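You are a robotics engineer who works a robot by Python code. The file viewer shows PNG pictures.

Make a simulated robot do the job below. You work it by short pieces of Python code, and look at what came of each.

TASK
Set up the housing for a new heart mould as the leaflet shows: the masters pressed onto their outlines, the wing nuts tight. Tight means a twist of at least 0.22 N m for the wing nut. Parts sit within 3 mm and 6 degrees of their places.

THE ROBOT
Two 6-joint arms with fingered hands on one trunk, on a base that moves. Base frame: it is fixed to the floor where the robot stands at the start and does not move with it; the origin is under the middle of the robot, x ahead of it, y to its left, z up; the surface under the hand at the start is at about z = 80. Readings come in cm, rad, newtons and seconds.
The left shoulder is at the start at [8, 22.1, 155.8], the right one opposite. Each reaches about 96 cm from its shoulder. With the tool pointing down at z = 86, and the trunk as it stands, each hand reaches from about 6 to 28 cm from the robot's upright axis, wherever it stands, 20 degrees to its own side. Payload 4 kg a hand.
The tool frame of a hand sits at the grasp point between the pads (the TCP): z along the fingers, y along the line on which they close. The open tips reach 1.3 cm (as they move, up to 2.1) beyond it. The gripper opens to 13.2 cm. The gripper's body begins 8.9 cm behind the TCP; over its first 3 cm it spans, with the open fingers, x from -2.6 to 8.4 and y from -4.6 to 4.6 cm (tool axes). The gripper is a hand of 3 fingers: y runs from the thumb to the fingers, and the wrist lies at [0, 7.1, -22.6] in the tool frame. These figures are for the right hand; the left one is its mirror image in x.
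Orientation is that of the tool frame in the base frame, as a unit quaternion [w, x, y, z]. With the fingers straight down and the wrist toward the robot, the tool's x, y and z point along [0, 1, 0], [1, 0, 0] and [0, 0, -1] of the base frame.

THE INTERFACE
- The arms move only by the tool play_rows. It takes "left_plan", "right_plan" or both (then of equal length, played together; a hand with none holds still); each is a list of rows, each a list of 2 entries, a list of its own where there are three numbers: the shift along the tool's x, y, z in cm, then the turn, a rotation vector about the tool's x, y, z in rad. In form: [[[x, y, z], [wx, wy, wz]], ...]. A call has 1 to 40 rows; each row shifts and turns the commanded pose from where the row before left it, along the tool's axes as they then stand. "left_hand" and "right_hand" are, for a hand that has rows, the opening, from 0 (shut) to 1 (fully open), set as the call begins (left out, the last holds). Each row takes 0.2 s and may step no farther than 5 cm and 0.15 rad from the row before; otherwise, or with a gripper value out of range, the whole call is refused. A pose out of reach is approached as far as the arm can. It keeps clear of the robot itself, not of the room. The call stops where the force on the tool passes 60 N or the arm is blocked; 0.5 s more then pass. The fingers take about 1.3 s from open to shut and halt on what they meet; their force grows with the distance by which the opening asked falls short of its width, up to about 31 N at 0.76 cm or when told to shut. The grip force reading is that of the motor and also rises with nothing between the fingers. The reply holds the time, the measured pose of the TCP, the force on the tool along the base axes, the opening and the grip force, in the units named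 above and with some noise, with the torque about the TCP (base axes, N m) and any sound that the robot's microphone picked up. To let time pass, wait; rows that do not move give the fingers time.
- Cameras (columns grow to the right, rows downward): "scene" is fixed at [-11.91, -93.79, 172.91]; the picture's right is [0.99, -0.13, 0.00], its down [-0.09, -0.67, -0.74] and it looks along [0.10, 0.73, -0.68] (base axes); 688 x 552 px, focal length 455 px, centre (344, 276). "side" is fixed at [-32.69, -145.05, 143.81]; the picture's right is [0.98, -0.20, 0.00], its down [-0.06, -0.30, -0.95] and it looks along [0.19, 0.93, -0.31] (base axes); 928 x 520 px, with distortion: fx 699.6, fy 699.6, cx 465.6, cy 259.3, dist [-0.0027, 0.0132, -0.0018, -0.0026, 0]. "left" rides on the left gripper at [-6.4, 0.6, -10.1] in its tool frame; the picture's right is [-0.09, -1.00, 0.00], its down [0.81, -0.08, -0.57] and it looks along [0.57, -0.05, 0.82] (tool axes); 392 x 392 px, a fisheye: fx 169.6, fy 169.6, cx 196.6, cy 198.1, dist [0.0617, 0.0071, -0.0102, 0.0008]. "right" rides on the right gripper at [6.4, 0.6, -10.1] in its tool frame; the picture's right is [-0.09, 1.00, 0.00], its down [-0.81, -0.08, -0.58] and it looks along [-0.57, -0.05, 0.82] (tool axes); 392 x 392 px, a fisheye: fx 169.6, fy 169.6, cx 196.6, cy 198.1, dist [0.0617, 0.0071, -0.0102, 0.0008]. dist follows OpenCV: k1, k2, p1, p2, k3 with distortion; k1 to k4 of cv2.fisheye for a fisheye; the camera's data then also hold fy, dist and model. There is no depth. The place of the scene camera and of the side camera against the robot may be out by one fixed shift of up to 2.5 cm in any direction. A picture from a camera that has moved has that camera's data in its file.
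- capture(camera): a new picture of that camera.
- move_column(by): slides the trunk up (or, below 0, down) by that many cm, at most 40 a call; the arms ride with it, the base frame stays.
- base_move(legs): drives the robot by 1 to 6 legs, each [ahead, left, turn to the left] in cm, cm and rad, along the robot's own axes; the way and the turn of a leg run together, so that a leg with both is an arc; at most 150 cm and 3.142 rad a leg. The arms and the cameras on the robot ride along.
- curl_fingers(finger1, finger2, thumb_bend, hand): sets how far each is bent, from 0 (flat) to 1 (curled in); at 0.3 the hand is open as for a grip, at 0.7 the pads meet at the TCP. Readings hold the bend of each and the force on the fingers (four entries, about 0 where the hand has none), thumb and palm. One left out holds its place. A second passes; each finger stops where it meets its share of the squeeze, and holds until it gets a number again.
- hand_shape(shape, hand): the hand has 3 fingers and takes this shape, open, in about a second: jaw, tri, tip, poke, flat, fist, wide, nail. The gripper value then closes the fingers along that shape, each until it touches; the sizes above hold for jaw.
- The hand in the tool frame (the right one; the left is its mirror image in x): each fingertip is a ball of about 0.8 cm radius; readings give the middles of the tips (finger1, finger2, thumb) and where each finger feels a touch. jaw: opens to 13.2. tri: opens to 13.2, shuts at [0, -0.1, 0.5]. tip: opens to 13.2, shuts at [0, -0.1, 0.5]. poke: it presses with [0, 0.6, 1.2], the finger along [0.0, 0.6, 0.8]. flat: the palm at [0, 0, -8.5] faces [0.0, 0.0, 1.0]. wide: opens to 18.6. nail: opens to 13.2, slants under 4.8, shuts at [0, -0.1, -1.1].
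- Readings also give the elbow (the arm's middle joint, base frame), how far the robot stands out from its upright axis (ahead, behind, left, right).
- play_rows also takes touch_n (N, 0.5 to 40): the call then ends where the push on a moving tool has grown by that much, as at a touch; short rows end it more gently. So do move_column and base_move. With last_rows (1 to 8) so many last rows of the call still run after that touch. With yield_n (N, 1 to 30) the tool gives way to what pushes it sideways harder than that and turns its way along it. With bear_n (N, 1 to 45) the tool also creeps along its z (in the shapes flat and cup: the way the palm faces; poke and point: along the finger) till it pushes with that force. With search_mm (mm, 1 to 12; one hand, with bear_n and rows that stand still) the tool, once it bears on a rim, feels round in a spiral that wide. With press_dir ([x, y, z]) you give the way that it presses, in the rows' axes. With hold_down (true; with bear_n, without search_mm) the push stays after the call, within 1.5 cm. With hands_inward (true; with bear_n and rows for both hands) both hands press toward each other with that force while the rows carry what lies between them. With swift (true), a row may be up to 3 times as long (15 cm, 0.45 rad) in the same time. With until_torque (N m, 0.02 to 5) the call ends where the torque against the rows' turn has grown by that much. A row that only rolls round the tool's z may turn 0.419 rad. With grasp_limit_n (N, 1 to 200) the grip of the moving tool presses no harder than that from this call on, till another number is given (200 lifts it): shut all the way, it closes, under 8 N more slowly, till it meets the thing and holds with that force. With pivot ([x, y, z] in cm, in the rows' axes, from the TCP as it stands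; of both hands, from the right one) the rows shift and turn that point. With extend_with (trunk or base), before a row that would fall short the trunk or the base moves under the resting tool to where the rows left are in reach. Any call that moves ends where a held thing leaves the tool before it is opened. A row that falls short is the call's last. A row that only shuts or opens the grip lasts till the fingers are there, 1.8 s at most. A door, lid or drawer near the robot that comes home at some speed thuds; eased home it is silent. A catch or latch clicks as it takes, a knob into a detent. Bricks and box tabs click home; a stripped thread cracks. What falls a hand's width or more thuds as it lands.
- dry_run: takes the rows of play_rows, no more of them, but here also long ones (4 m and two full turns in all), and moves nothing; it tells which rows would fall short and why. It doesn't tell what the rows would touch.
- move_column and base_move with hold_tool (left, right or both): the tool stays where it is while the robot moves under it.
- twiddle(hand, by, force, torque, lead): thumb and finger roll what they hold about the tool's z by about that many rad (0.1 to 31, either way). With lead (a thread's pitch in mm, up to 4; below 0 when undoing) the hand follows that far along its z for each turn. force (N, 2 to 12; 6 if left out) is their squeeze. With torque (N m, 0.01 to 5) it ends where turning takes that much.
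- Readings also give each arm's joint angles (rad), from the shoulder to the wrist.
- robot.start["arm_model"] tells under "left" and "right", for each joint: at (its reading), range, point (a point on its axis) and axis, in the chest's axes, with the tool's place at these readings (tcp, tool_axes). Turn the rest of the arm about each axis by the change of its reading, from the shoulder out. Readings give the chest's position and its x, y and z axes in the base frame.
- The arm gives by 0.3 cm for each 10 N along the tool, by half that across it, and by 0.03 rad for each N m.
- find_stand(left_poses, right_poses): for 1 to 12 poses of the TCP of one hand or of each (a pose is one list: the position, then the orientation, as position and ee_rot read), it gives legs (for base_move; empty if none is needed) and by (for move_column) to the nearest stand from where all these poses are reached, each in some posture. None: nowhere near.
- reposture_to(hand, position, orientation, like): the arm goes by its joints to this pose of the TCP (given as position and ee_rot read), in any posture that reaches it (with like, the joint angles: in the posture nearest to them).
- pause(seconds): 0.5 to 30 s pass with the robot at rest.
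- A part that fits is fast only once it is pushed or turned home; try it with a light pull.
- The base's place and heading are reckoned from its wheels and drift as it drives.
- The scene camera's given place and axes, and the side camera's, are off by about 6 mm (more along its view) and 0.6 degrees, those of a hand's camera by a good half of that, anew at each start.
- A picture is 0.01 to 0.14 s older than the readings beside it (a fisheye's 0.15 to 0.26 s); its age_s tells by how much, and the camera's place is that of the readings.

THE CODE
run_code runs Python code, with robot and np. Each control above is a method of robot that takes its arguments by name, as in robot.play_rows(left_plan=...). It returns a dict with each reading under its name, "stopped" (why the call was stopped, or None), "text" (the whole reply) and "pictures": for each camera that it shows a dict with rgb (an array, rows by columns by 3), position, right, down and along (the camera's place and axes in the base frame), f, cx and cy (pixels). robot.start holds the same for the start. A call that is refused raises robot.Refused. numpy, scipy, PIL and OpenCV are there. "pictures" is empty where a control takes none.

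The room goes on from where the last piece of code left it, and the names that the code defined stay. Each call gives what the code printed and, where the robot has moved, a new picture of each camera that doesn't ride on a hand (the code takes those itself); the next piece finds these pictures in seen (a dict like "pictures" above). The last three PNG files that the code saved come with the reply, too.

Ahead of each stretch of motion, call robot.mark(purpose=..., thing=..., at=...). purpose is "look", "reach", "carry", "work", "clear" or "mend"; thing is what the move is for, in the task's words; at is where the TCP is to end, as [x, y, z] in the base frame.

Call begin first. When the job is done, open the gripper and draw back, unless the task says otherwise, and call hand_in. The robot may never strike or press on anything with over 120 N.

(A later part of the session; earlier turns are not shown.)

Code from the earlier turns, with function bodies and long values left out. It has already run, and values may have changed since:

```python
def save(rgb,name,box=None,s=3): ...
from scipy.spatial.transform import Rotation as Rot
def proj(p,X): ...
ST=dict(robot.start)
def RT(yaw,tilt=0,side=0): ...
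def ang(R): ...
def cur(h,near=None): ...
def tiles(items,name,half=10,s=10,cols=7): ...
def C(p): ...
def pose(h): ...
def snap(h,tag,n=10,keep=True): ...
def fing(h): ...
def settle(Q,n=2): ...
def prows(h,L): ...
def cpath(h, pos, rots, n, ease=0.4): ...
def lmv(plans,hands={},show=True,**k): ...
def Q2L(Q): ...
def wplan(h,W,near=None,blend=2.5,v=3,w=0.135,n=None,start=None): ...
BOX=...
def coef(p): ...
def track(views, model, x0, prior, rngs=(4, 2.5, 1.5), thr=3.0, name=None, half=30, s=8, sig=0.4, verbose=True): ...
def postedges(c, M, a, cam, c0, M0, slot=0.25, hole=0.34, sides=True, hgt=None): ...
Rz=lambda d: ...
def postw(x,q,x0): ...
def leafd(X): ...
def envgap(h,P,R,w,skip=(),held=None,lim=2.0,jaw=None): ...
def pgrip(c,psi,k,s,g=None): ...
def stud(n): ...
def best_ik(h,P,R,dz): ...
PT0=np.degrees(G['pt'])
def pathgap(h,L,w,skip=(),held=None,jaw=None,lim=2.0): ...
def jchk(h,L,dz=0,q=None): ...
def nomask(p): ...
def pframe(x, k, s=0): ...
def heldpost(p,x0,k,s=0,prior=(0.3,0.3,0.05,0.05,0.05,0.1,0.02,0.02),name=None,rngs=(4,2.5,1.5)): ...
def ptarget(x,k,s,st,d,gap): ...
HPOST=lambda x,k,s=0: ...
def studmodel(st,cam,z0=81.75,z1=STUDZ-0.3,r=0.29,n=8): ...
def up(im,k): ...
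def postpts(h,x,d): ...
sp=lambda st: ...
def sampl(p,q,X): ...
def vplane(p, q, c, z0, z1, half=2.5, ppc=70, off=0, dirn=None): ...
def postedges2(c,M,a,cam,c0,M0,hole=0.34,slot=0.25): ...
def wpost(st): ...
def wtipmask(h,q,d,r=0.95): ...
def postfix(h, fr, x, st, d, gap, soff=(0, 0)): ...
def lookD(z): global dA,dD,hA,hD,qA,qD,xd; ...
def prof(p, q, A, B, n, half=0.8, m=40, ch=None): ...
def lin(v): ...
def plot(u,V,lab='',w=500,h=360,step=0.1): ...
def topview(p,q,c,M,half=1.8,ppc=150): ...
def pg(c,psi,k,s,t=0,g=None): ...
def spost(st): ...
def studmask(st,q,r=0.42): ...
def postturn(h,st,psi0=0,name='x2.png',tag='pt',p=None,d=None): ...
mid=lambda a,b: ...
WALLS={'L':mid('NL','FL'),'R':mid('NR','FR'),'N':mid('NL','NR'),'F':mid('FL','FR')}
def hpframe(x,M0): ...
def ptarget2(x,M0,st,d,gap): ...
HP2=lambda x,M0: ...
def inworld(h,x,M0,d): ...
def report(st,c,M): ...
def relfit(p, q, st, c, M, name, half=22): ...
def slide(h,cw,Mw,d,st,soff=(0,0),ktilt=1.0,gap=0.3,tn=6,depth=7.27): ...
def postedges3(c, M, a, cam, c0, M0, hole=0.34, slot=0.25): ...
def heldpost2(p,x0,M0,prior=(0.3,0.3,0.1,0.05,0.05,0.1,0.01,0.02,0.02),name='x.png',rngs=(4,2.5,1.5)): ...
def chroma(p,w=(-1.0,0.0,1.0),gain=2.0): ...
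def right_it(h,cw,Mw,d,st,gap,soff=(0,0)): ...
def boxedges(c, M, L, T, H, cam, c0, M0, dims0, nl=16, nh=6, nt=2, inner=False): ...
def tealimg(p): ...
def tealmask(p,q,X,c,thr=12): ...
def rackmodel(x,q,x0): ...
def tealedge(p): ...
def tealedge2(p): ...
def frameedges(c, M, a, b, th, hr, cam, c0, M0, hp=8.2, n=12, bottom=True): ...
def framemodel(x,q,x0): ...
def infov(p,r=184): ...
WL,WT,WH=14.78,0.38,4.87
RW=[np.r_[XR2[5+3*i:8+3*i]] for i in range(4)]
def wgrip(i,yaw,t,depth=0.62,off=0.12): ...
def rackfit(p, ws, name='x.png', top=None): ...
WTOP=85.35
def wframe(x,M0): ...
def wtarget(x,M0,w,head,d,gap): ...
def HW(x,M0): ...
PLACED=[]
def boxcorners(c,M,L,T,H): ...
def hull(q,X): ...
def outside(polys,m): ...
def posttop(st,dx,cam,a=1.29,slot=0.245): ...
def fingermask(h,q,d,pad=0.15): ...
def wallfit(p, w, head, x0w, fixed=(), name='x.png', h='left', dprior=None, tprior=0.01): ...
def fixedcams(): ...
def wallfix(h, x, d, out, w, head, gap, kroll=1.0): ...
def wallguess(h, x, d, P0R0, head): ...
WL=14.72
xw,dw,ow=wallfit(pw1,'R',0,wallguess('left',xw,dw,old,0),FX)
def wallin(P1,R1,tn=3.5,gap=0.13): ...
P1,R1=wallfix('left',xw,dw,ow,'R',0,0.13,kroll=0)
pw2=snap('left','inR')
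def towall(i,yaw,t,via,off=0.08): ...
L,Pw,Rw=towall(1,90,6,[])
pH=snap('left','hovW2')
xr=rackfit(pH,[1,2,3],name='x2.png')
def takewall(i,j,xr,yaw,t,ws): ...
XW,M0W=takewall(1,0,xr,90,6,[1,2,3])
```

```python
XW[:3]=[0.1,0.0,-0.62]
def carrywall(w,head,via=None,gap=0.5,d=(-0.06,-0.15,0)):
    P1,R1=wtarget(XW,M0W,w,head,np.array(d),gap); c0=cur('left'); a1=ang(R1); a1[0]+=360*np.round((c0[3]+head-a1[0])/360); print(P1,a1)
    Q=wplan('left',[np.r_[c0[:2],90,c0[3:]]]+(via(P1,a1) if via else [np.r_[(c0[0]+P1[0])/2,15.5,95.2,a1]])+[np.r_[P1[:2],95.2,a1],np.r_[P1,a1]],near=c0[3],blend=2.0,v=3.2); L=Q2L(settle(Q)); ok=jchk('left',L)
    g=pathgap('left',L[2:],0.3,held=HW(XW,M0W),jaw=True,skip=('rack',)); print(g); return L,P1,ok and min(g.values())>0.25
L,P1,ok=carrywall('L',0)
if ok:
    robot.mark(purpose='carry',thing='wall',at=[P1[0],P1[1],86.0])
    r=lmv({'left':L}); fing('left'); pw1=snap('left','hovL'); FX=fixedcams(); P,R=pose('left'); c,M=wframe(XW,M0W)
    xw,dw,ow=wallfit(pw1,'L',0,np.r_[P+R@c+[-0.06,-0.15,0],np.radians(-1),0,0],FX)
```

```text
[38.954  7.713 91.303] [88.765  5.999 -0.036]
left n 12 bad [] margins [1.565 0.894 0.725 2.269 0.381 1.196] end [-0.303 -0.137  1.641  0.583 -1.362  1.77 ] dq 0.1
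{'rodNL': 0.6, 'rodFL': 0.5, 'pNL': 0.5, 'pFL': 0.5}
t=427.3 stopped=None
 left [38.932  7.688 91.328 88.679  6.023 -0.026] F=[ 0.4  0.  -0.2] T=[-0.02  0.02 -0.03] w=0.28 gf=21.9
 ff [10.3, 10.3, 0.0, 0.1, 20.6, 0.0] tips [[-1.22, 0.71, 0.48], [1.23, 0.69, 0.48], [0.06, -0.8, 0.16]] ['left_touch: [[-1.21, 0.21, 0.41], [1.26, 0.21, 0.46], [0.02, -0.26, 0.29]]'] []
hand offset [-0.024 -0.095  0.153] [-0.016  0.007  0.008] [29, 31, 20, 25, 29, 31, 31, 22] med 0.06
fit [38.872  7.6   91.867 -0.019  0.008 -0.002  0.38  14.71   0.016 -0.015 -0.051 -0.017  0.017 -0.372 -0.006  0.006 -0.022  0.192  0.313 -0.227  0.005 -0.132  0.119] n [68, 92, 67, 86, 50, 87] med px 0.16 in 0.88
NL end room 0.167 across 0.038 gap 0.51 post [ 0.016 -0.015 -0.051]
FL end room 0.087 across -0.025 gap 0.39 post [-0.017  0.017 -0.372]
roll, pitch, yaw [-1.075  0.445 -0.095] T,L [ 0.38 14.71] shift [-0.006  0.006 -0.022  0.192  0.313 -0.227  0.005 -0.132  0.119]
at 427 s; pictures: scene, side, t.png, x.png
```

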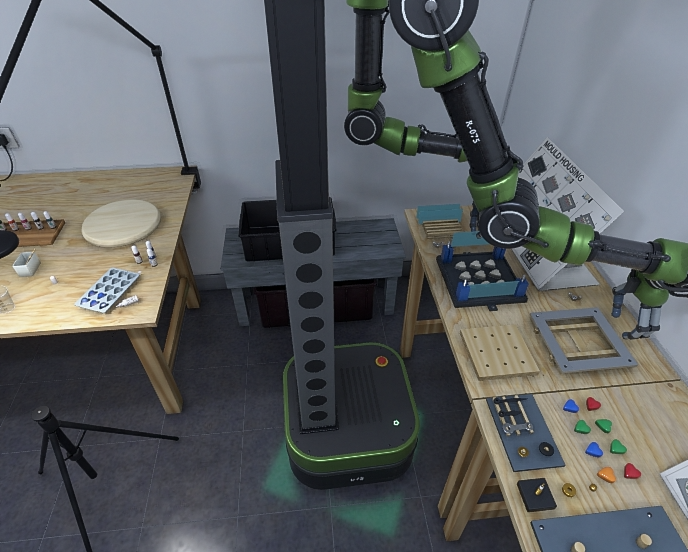

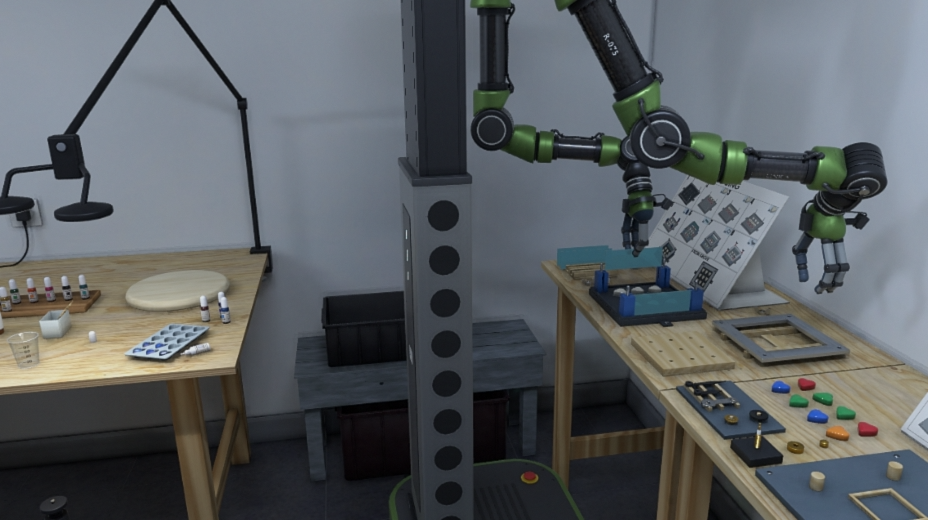

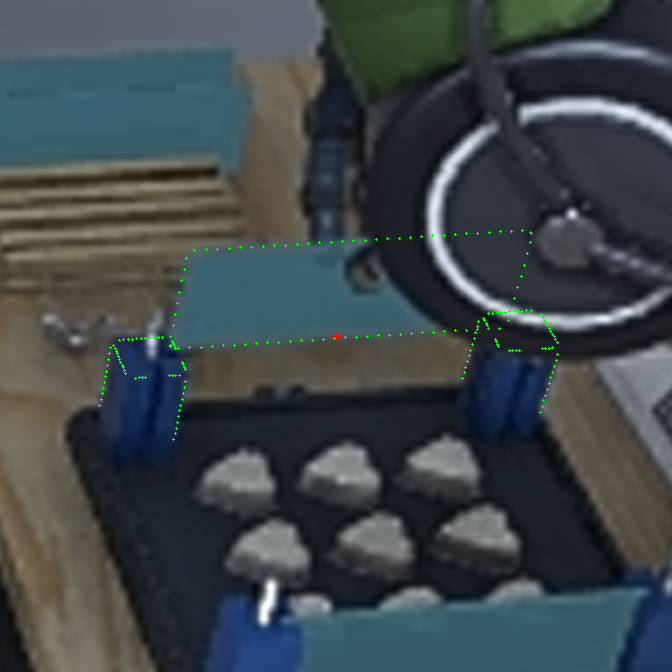

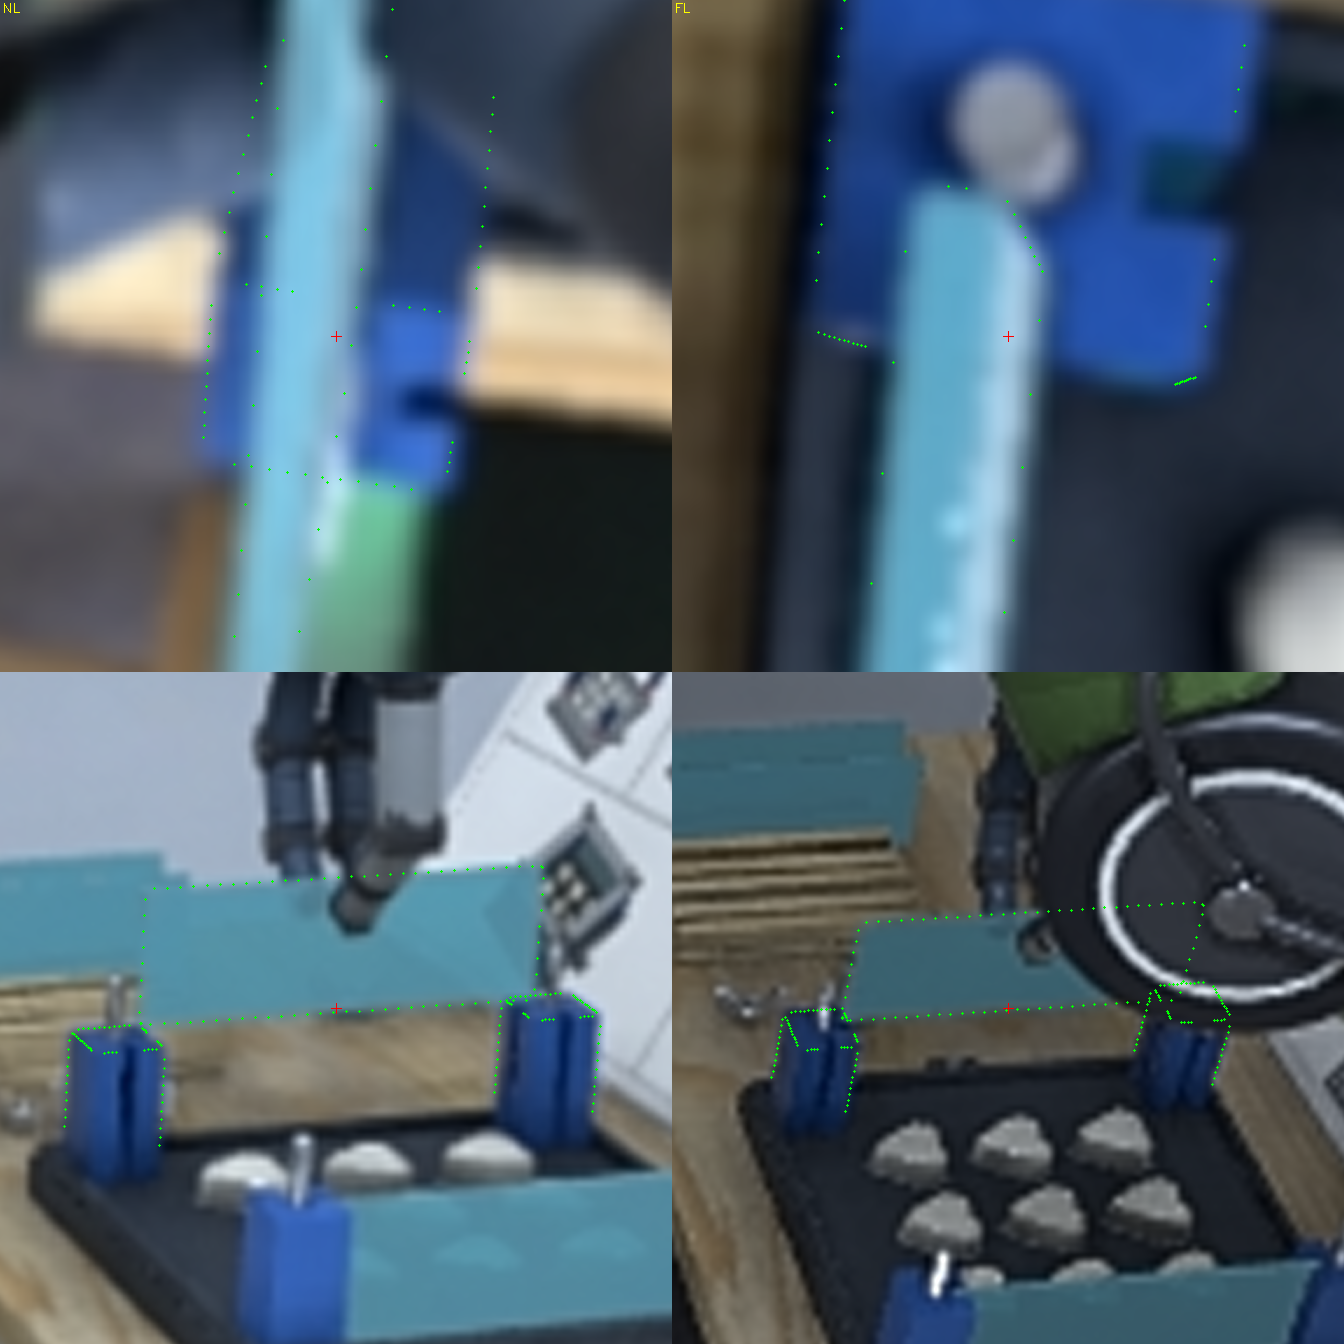

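```python
xw[4]*=0.5
P1,R1=wallfix('left',xw,dw,ow,'L',0,0.3,kroll=0); old=pose('left'); r=wallin(P1,R1,gap=0.3)
```

```text
shift [-0.04  -0.005 -0.148] yaw 0.25483496373121883
t=431.5 stopped=stopped in row 15 (left hand): the force on the tool changed by as much as was asked; the commanded pose now lies on the row's line, as far along as the tool got
 left [38.924  7.623 86.113 88.694  5.977 -0.042] F=[ 0.2 -0.4  0.5] T=[-0.02  0.02  0.05] w=0.14 gf=21.1
 ff [10.0, 10.8, 0.0, 0.1, 21.0, 0.1] tips [[-1.22, 0.71, 0.48], [1.23, 0.69, 0.48], [-0.03, -0.8, 0.27]] ['left_touch: [[-1.22, 0.19, 0.36], [1.17, 0.13, 0.42], [0.02, -0.18, 0.41]]'] []
went down 5.06685734694004
at 431 s; pictures: scene, side
```

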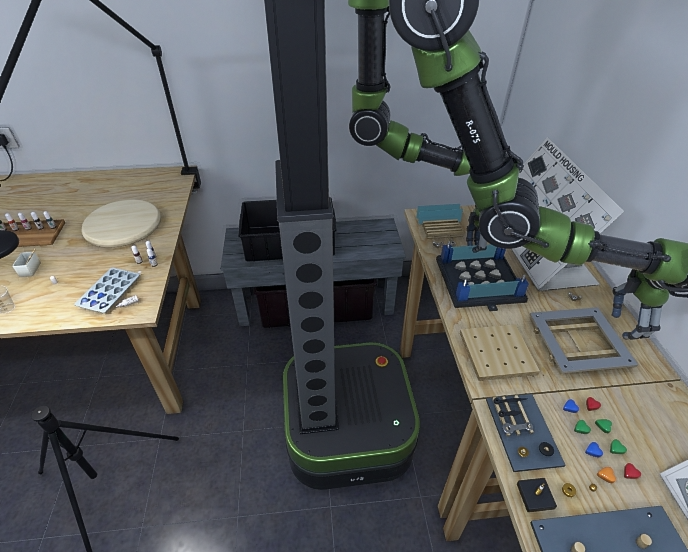

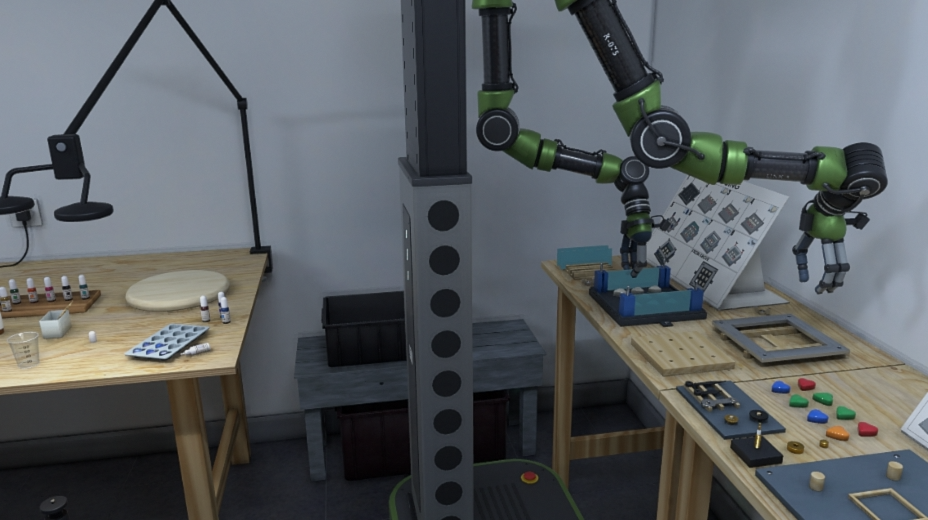

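```python
pw2=snap('left','inL'); save(pw2['rgb'],'x.png',(120,20,280,300),4)
PLACED.append('L'); BOX['wL']=(WALLS['L'],7.4,0.2,81.6,86.55,np.radians(PT0))
for nm,c,yaw in(('N',WALLS['N'],-1.3),('F',WALLS['F'],-1.3),('r3',RW[2][:2],88.6),('r4',RW[3][:2],88.6)):
    for s in(-25,-15,0,15,25):
        print(nm,s,[best_ik('left',np.r_[c,z],RT(yaw,6.5,s),0)[0] for z in(95,91.5,86)],envgap('left',np.r_[c,86],RT(yaw,6.5,s),1.1,jaw=True,skip=('rack',),lim=2))
```

```text
N -25 [0.07, 0.15, 0.29] {}
N -15 [0.03, 0.12, 0.27] {}
N 0 [-0.05, 0.04, 0.2] {}
N 15 [-0.14, -0.04, 0.13] {}
N 25 [-0.18, -0.08, 0.11] {}
F -25 [0.03, 0.13, 0.32] {}
F -15 [0.01, 0.11, 0.3] {}
F 0 [-0.03, 0.08, 0.29] {}
F 15 [-0.06, 0.07, 0.3] {}
F 25 [-0.04, 0.12, -9] {}
r3 -25 [0.45, 0.52, 0.64] {}
r3 -15 [0.36, 0.44, 0.56] {}
r3 0 [0.19, 0.27, 0.41] {}
r3 15 [0.03, 0.12, 0.27] {}
r3 25 [-0.05, 0.05, 0.21] {}
r4 -25 [0.36, 0.44, 0.56] {}
r4 -15 [0.28, 0.36, 0.49] {}
r4 0 [0.13, 0.22, 0.36] {}
r4 15 [-0.01, 0.09, 0.24] {}
r4 25 [-0.08, 0.02, 0.18] {}
at 431 s; pictures: x.png
```

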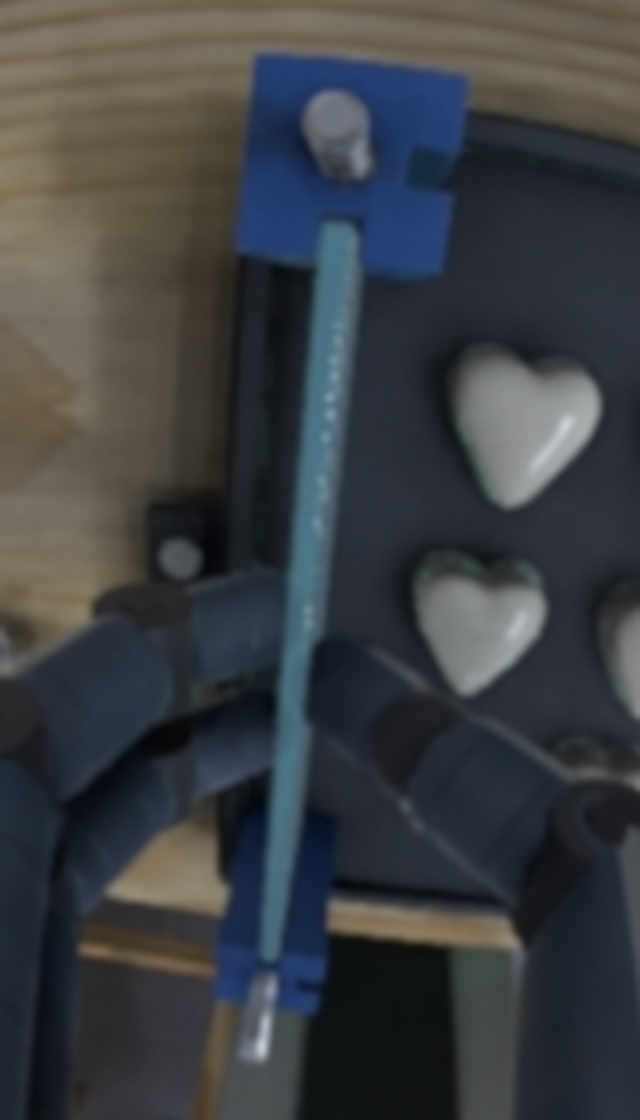

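```python
RW[2][1]+=0.1
L,Pw,Rw=towall(2,90,6.5,[])
robot.mark(purpose='reach',thing='wall',at=Pw.tolist())
r=lmv({'left':L},{'left':1.1/13.2})
pH=snap('left','hovW3'); xr=rackfit(pH,[2,3],name='x2.png')
```

```text
left n 11 bad [] margins [1.486 0.923 0.9   2.255 0.346 1.29 ] end [ 0.381 -0.202  1.578  0.532 -1.626  1.128] dq 0.13
{}
t=434.4 stopped=None
 left [34.891 28.374 87.132 88.633  6.437 -0.143] F=[-0.3 -0.6 -0.2] T=[ 0.    0.01 -0.02] w=1.11 gf=0.0
fit [ 0.073 -0.136  0.001 -0.126 -0.023  0.018] n [36] med px 0.11 in 0.92
at 434 s; pictures: scene, side, x2.png
```

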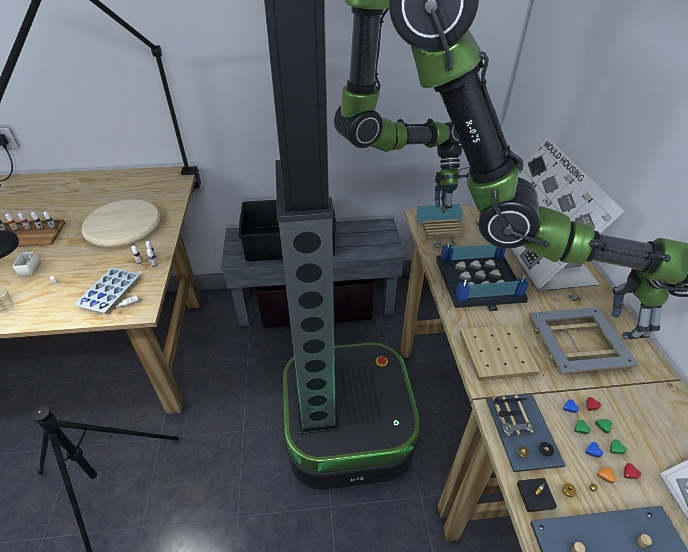

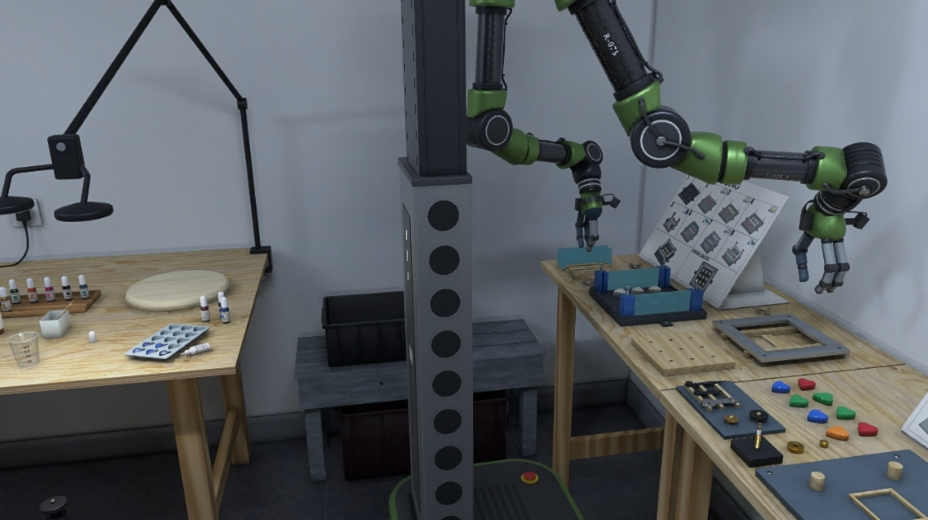

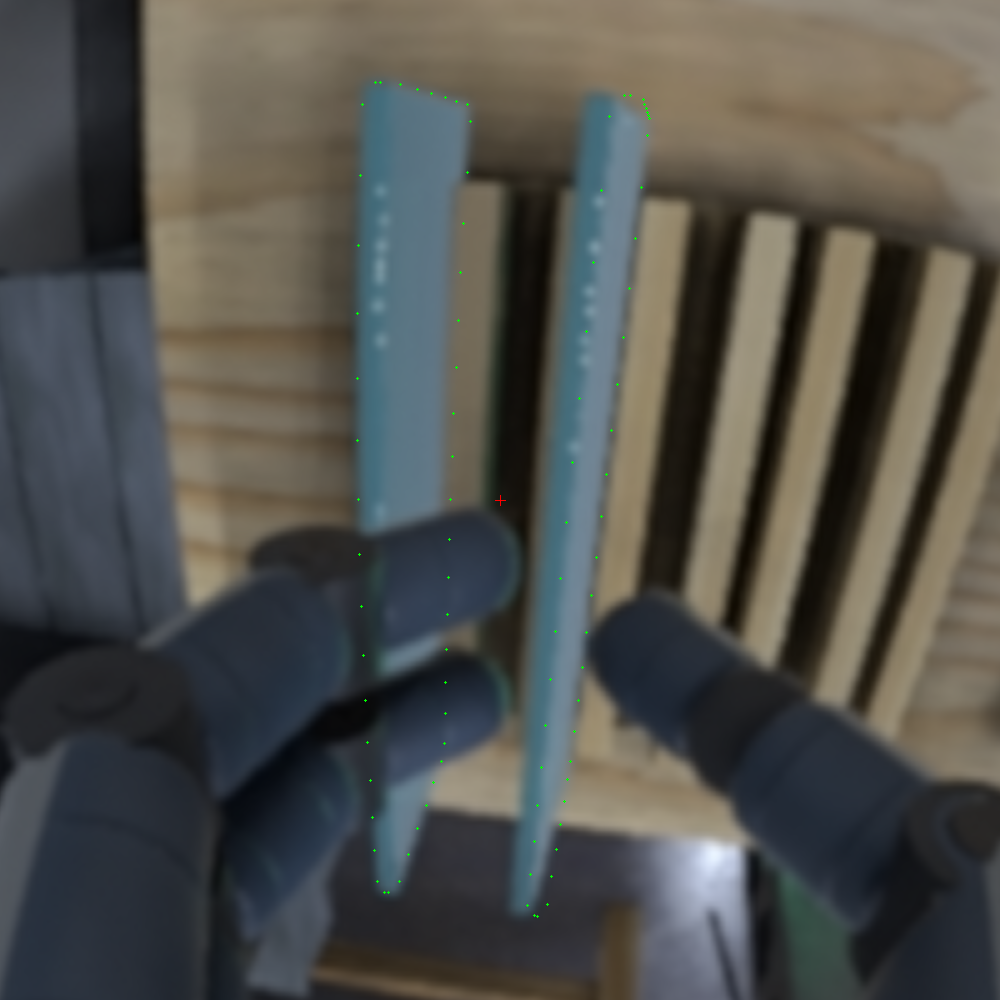

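```python
def rackfit2(p,ws,lean0,name='x2.png'):
    q=C(p); n=len(ws)
    def fr(x,j,i):
        M=Rz(RW[i][2]+x[3])@Rot.from_rotvec([-np.radians(x[4+n+j]),0,0]).as_matrix(); return np.r_[RW[i][:2],WTOP-WH]+x[:3]+[0,x[4+j],0]+M[:,2]*WH,M
    def mod(x,q,x0):
        o=[boxedges(*fr(x,j,i),WL,WT,WH,q['position'],*fr(x0,j,i),(WL,WT,WH)) for j,i in enumerate(ws)]; return np.vstack([a[0] for a in o]),np.vstack([a[1] for a in o])
    x=np.r_[0.07,-0.1,0,0,np.zeros(n),lean0]
    for it in range(2): x=track([(tealimg(p),q,tealedge(p))],mod,x,[0.3,0.3,0.1,1]+[0.05]*n+[3]*n,rngs=(2.5,1.5,1.2),verbose=it==1)
    uv=proj(q,mod(x,q,x)[0]); tiles([(p,uv.mean(0),'',uv)],name,half=100,s=5,cols=1); return x,[fr(x,j,i) for j,i in enumerate(ws)]
RW[2][1]-=0.1
x3,F3=rackfit2(pH,[2,3],[4.5,0]); print([f[0] for f in F3])
```

```text
fit [ 0.065 -0.072 -0.044 -0.039  0.016 -0.015  3.789 -0.297] n [56] med px 0.13 in 1.0
[array([34.819, 28.577, 85.295]), array([34.875, 31.455, 85.305])]
at 434 s; pictures: x2.png
```

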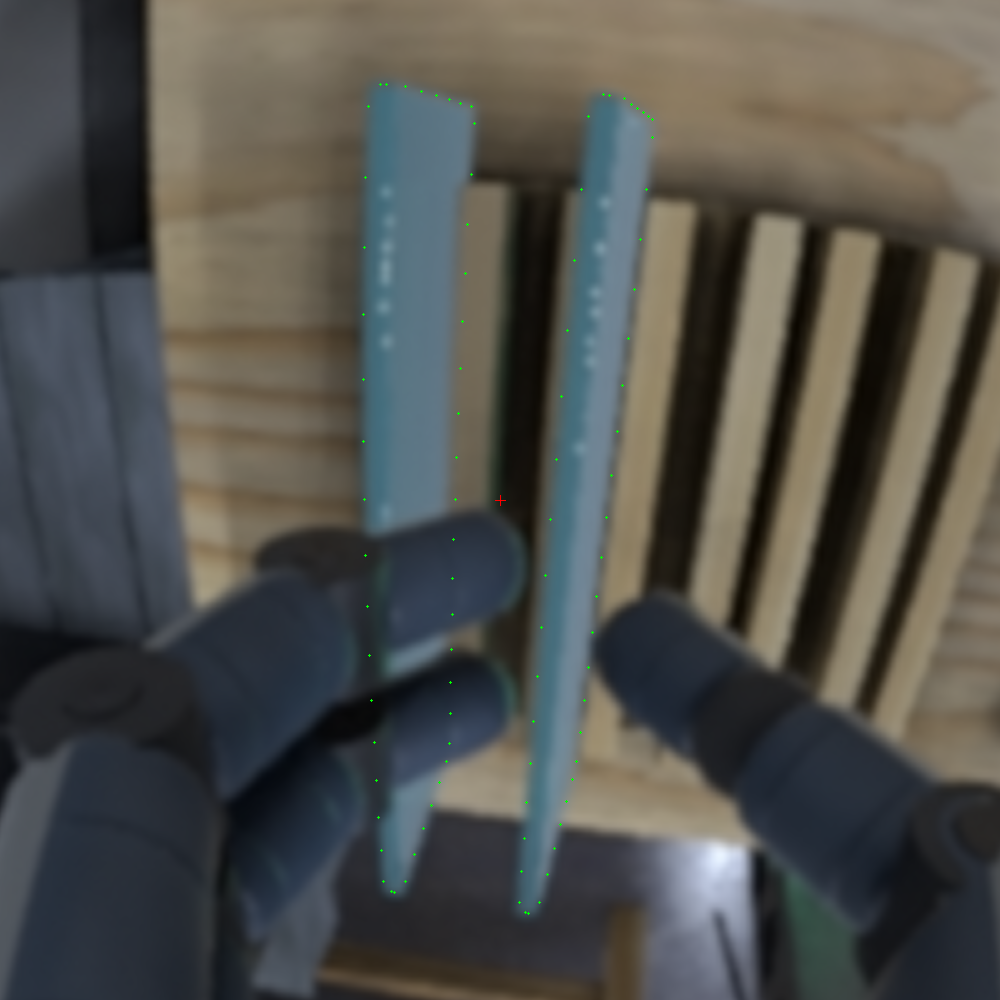

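```python
Rw=RT(88.6,6.5,0); Pw=np.array([34.82,28.13,85.05])
L=[(Pw+[0,0.22,1.35],Rw),(Pw+[0,0.2,0.6],Rw),(Pw+[0,0.05,0.2],Rw),(Pw,Rw)]
r=lmv({'left':L}); fing('left')
P,R=pose('left'); r=lmv({'left':[(P+[0,0.1,0],R)]*4},{'left':0},grasp_limit_n=22); fing('left')
p=snap('left','gripW3'); x3,F3=rackfit2(p,[2,3],[0,0]); P,R=pose('left'); XW=np.r_[R.T@(F3[0][0]-P),0,0,0]; M0W=R.T@F3[0][1]; print(XW,[f[0] for f in F3])
```

```text
t=435.5 stopped=None
 left [34.802 28.127 85.043 88.601  6.501 -0.19 ] F=[ 0.1  0.2 -0.6] T=[ 0.    0.01 -0.01] w=1.11 gf=0.1
 ff [0.0, 0.1, 0.1, 0.0, 0.1, 0.0] tips [[-1.24, 1.3, 0.54], [1.25, 1.27, 0.62], [-0.03, -1.41, 0.37]] [] []
t=436.8 stopped=None
 left [34.743 28.222 85.001 88.628  6.458 -0.229] F=[-0.4  0.  -0.8] T=[0.02 0.03 0.01] w=0.20 gf=21.7
 ff [10.8, 9.8, 0.0, 0.1, 20.4, 0.1] tips [[-1.17, 0.7, 0.46], [1.17, 0.69, 0.39], [0.0, -0.79, 0.31]] ['left_touch: [[-1.1, 0.21, 0.34], [1.19, 0.16, 0.37], [0.01, -0.22, 0.33]]'] []
fit [ 0.045 -0.059  0.254 -0.482  0.029 -0.027 -0.758 -0.171] n [59] med px 0.17 in 0.97
[-0.048  0.064 -0.599  0.     0.     0.   ] [array([34.789, 28.217, 85.604]), array([34.854, 31.467, 85.604])]
at 437 s; pictures: scene, side, x2.png
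```

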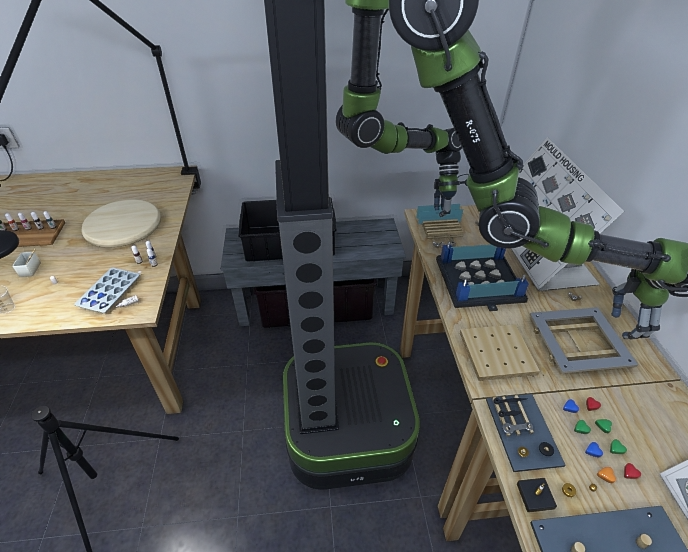

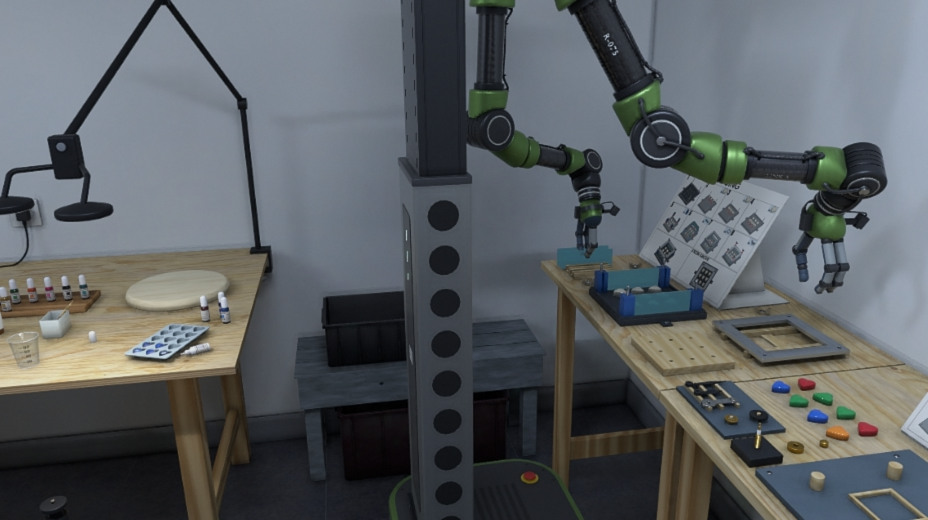

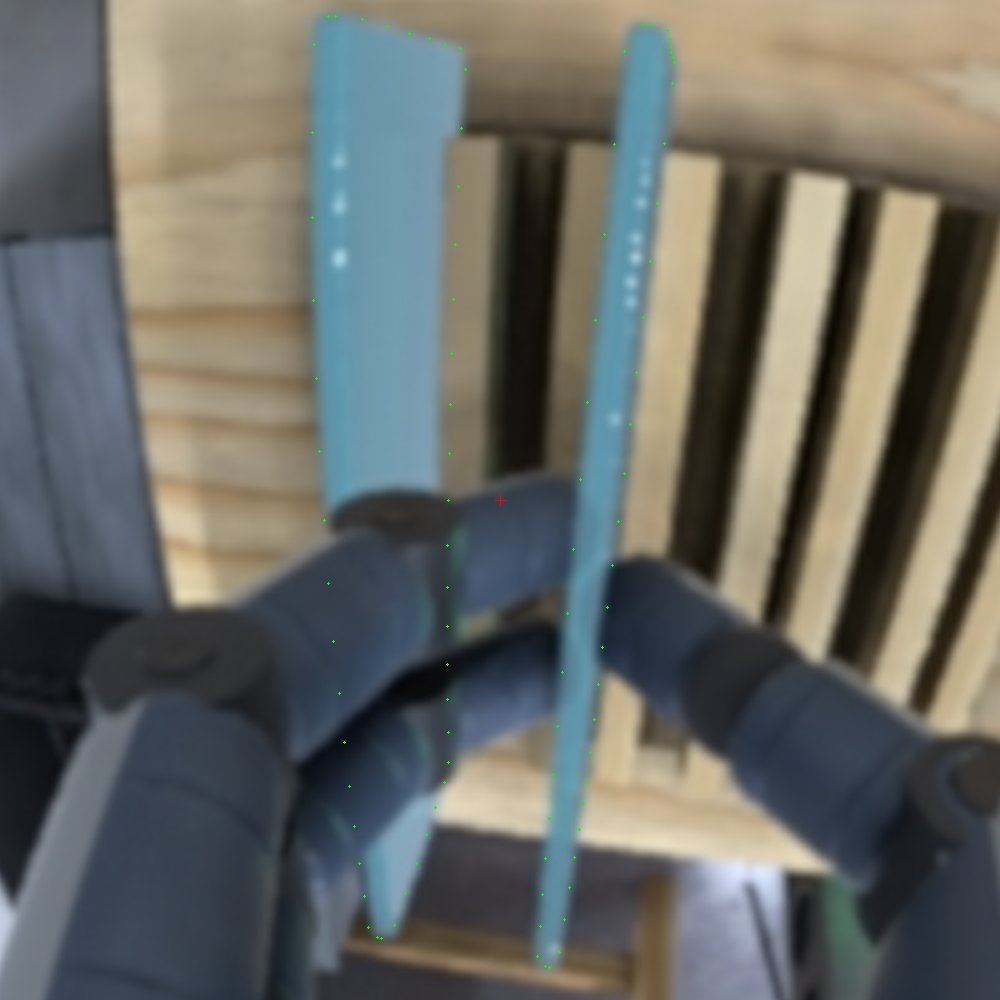

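```python
XW=np.r_[-0.03,0.07,-0.52,0,0,0]; M0W=RT(90,6.7,0).T@Rz(-0.3); print(ST['right_elbow'])
def lowcarry(w,s=0,gap=0.55,d=(-0.06,-0.1,0.03),tt=(15,14)):
    P1,R1=wtarget(XW,M0W,w,-90,np.array(d),gap); a1=ang(R1); c0=cur('left'); z=P1[2]+0.35; print(P1,a1)
    W=[np.r_[c0[:2],89.6,c0[3:]],np.r_[38,21,z+0.3,55,tt[0],s-5],np.r_[39.5,9.5,z+0.2,3,tt[1],s-3],np.r_[P1[0]+(-3 if w=='F' else 3),P1[1],z,a1+[0,2,0]],np.r_[P1,a1]]
    Q=wplan('left',W,near=88,blend=3,v=3.0); L=Q2L(settle(Q)); ok=jchk('left',L)
    Ld=Q2L(wplan('left',W,near=88,blend=3,v=0.5,w=0.03)); print(pathgap('left',Ld[8:],0.3,held=HW(XW,M0W),jaw=True,skip=('rack',))); print(robot.dry_run(left_plan=prows('left',L))['text']); return L,P1
BOX['w4']=(RW[3][:2],7.4,0.2,80.5,85.5,-0.025); BOX['rk']=(np.array([34.7,26.7]),6.2,6,80,82.2,-0.025)
L,P1=lowcarry('F')
```

```text
[24.4, -28.79, 125.14]
[46.848 -0.757 91.415] [-1.038  6.7    0.   ]
left n 21 bad [] margins [1.363 0.916 0.811 2.329 0.055 1.856] end [-0.487  0.332  1.069  0.269 -1.922  0.494] dq 0.14
{'wL': 0.8, 'pFL': 0.5, 'pFR': 0.5, 'wR': 1.0, 'rodFL': 0.4, 'rodFR': 0.6}
every row is in reach
left fingertips at the last pose, as now bent (base frame): [[47.6, -1.9, 91.0], [47.7, 0.5, 91.1], [46.1, -0.7, 91.0]]
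at 437 s; pictures: scene, side
```

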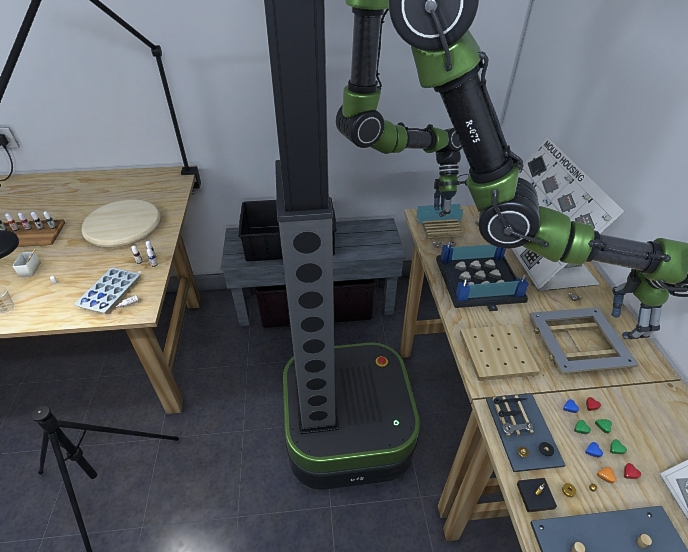

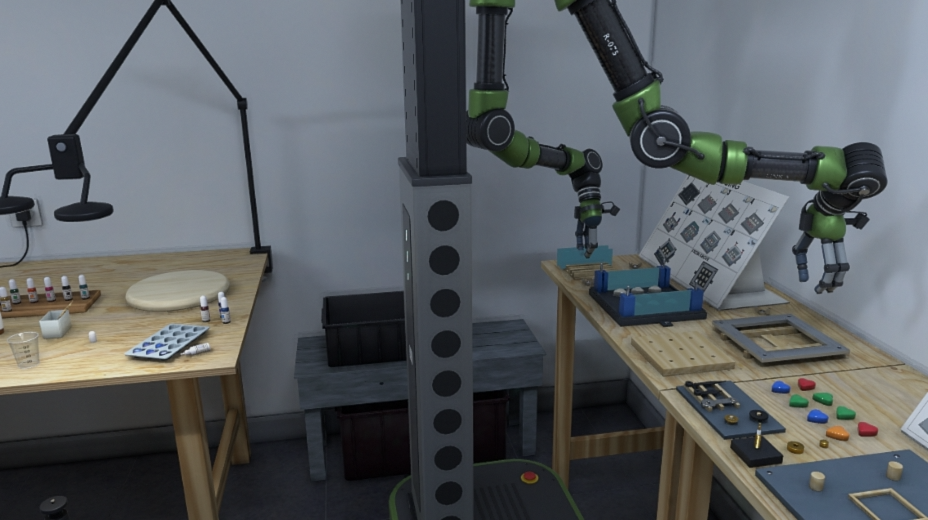

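```python
robot.mark(purpose='carry',thing='wall',at=[P1[0],P1[1],86.0])
r=lmv({'left':L}); fing('left'); pw1=snap('left','hovF'); FX=fixedcams(); P,R=pose('left'); c,M=wframe(XW,M0W)
xw,dw,ow=wallfit(pw1,'F',-90,np.r_[P+R@c+[-0.06,-0.1,0],np.radians(-0.3),0,0],FX)
```

```text
t=441.3 stopped=None
 left [46.845 -0.786 91.341 -1.005  6.553 -0.017] F=[ 0.6  0.  -0.2] T=[0.   0.   0.01] w=0.18 gf=22.2
 ff [10.1, 9.6, 0.1, 0.1, 20.1, 0.1] tips [[-1.17, 0.7, 0.46], [1.17, 0.69, 0.39], [0.0, -0.79, 0.31]] ['left_touch: [[-1.1, 0.25, 0.41], [1.19, 0.17, 0.4], [0.04, -0.23, 0.24]]'] []
hand offset [ 0.048 -0.042  0.004] [ 0.014  0.004 -0.015] [27, 4, 22, 28, 26, 40, 32, 30] med 0.07
fit [46.894 -0.876 91.913 -0.013  0.012 -0.008  0.379 14.721 -0.013 -0.015  0.611  0.018  0.013 -1.299  0.035 -0.044 -0.06   0.053  0.036 -0.035  0.113  0.097  0.01 ] n [66, 89, 61, 80, 47, 75] med px 0.18 in 0.81
FR end room 0.228 across 0.000 gap 0.40 post [-0.013 -0.015  0.611]
FL end room 0.078 across 0.100 gap 0.58 post [ 0.018  0.013 -1.299]
roll, pitch, yaw [-0.736  0.706 -0.452] T,L [ 0.379 14.721] shift [ 0.035 -0.044 -0.06   0.053  0.036 -0.035  0.113  0.097  0.01 ]
at 441 s; pictures: scene, side, t.png, x.png
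```

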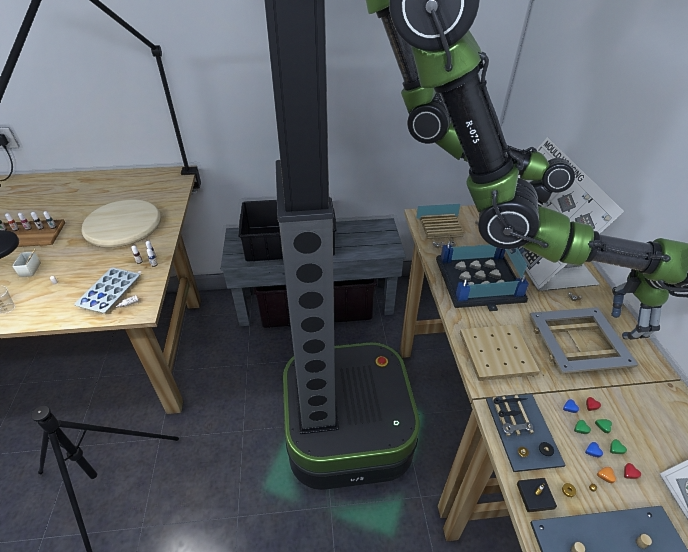

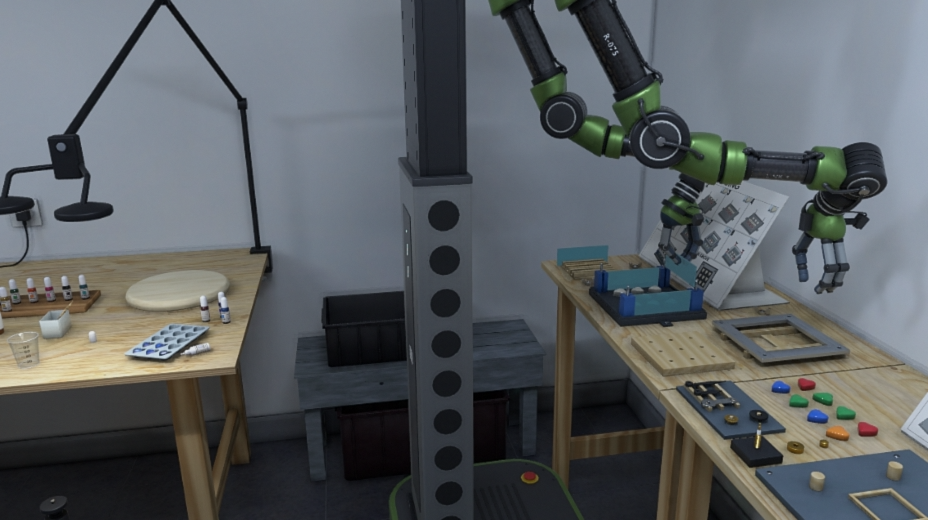

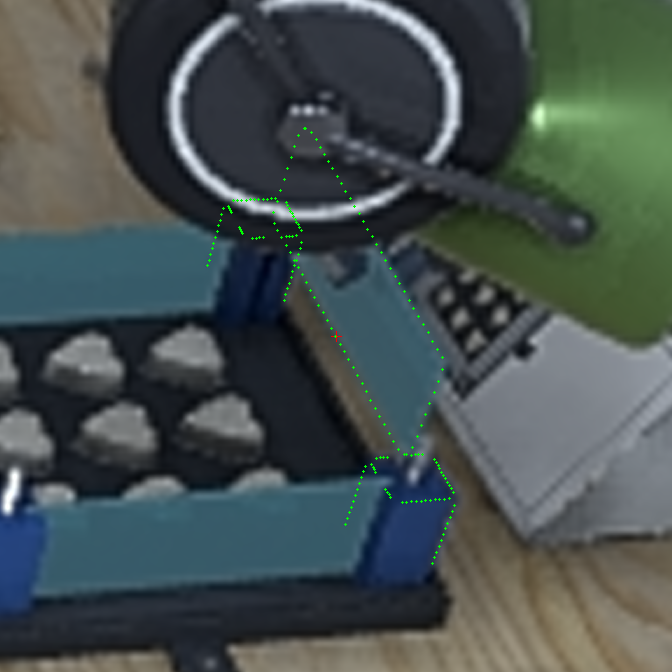

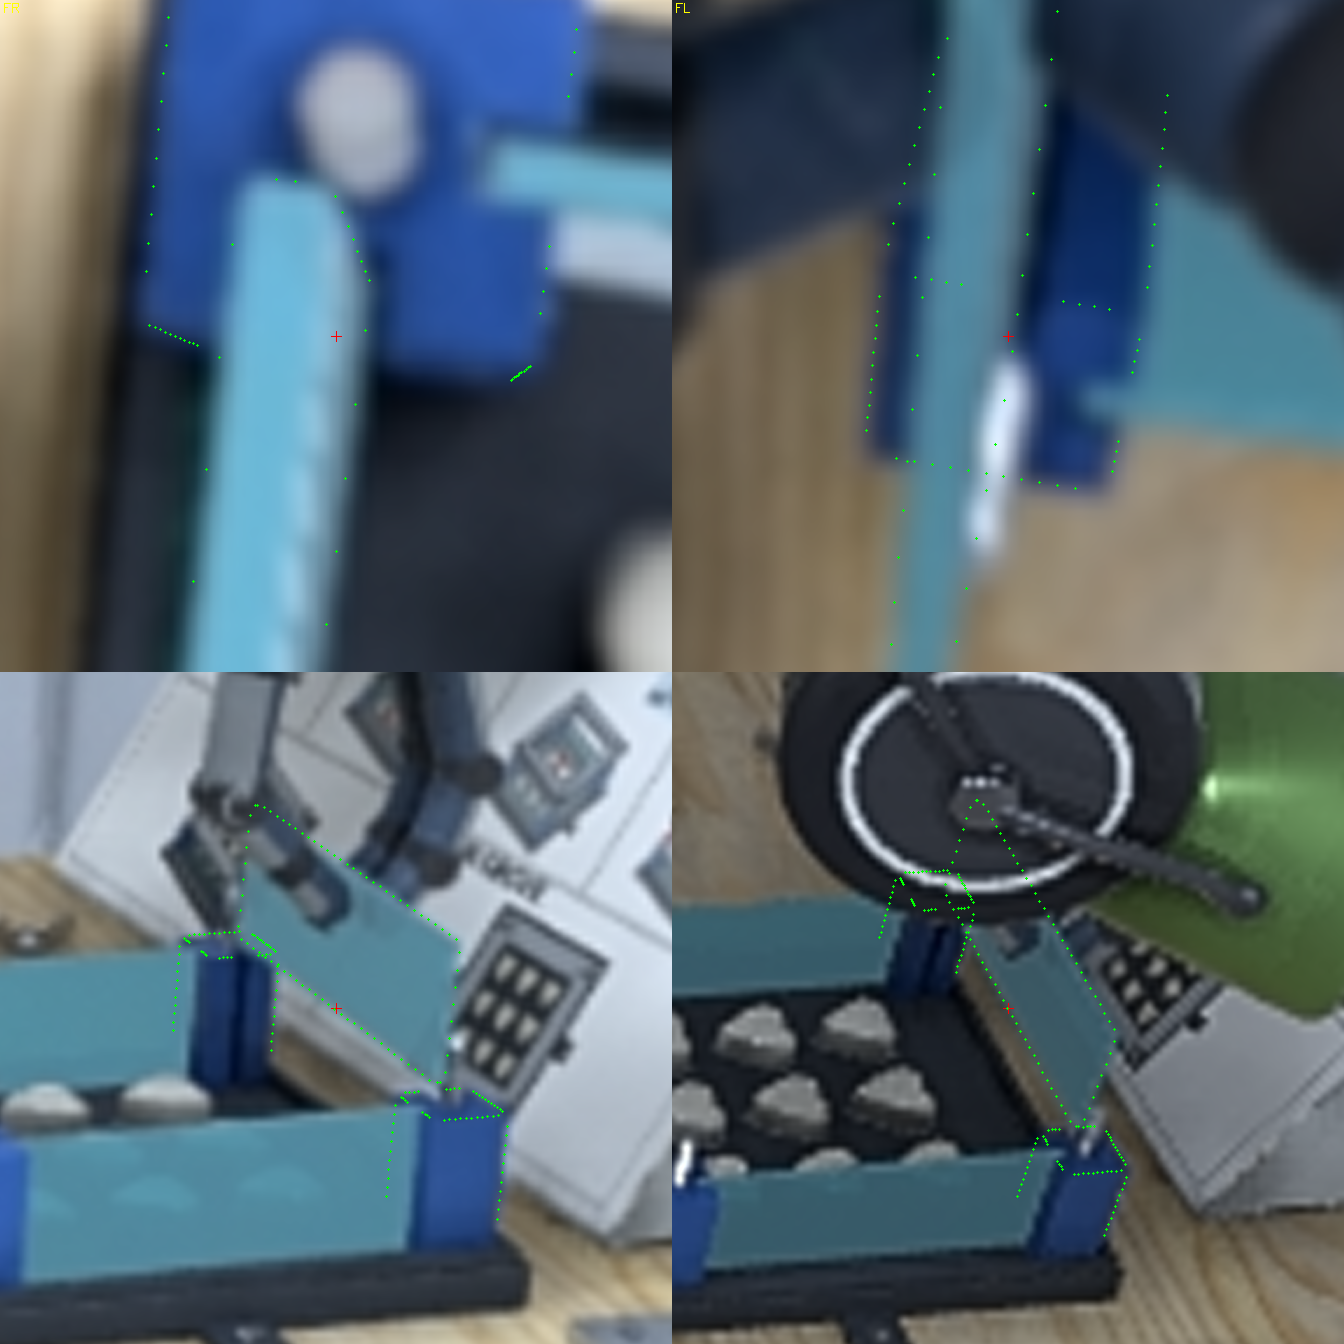

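```python
xw[4]*=0.5; ow['FR'][1]=0.012; ow['FL'][1]=0.105
P1,R1=wallfix('left',xw,dw,ow,'F',-90,0.3,kroll=0); old=pose('left'); r=wallin(P1,R1,gap=0.3)
```

```text
shift [-0.06  -0.074 -0.194] yaw 0.3726229017284375
t=445.6 stopped=stopped in row 15 (left hand): the force on the tool changed by as much as was asked; the commanded pose now lies on the row's line, as far along as the tool got
 left [46.919 -0.876 85.919 -0.386  6.27  -0.482] F=[-1.  -0.9  0.7] T=[-0.02  0.    0.02] w=0.22 gf=21.9
 ff [10.6, 9.9, 0.0, 0.0, 21.1, 0.0] tips [[-1.17, 0.7, 0.46], [1.17, 0.69, 0.39], [0.0, -0.79, 0.31]] ['left_touch: [[-1.04, 0.1, 0.41], [1.18, 0.21, 0.41], [0.05, -0.21, 0.45]]'] []
went down 5.2271729405332366
at 446 s; pictures: scene, side
```

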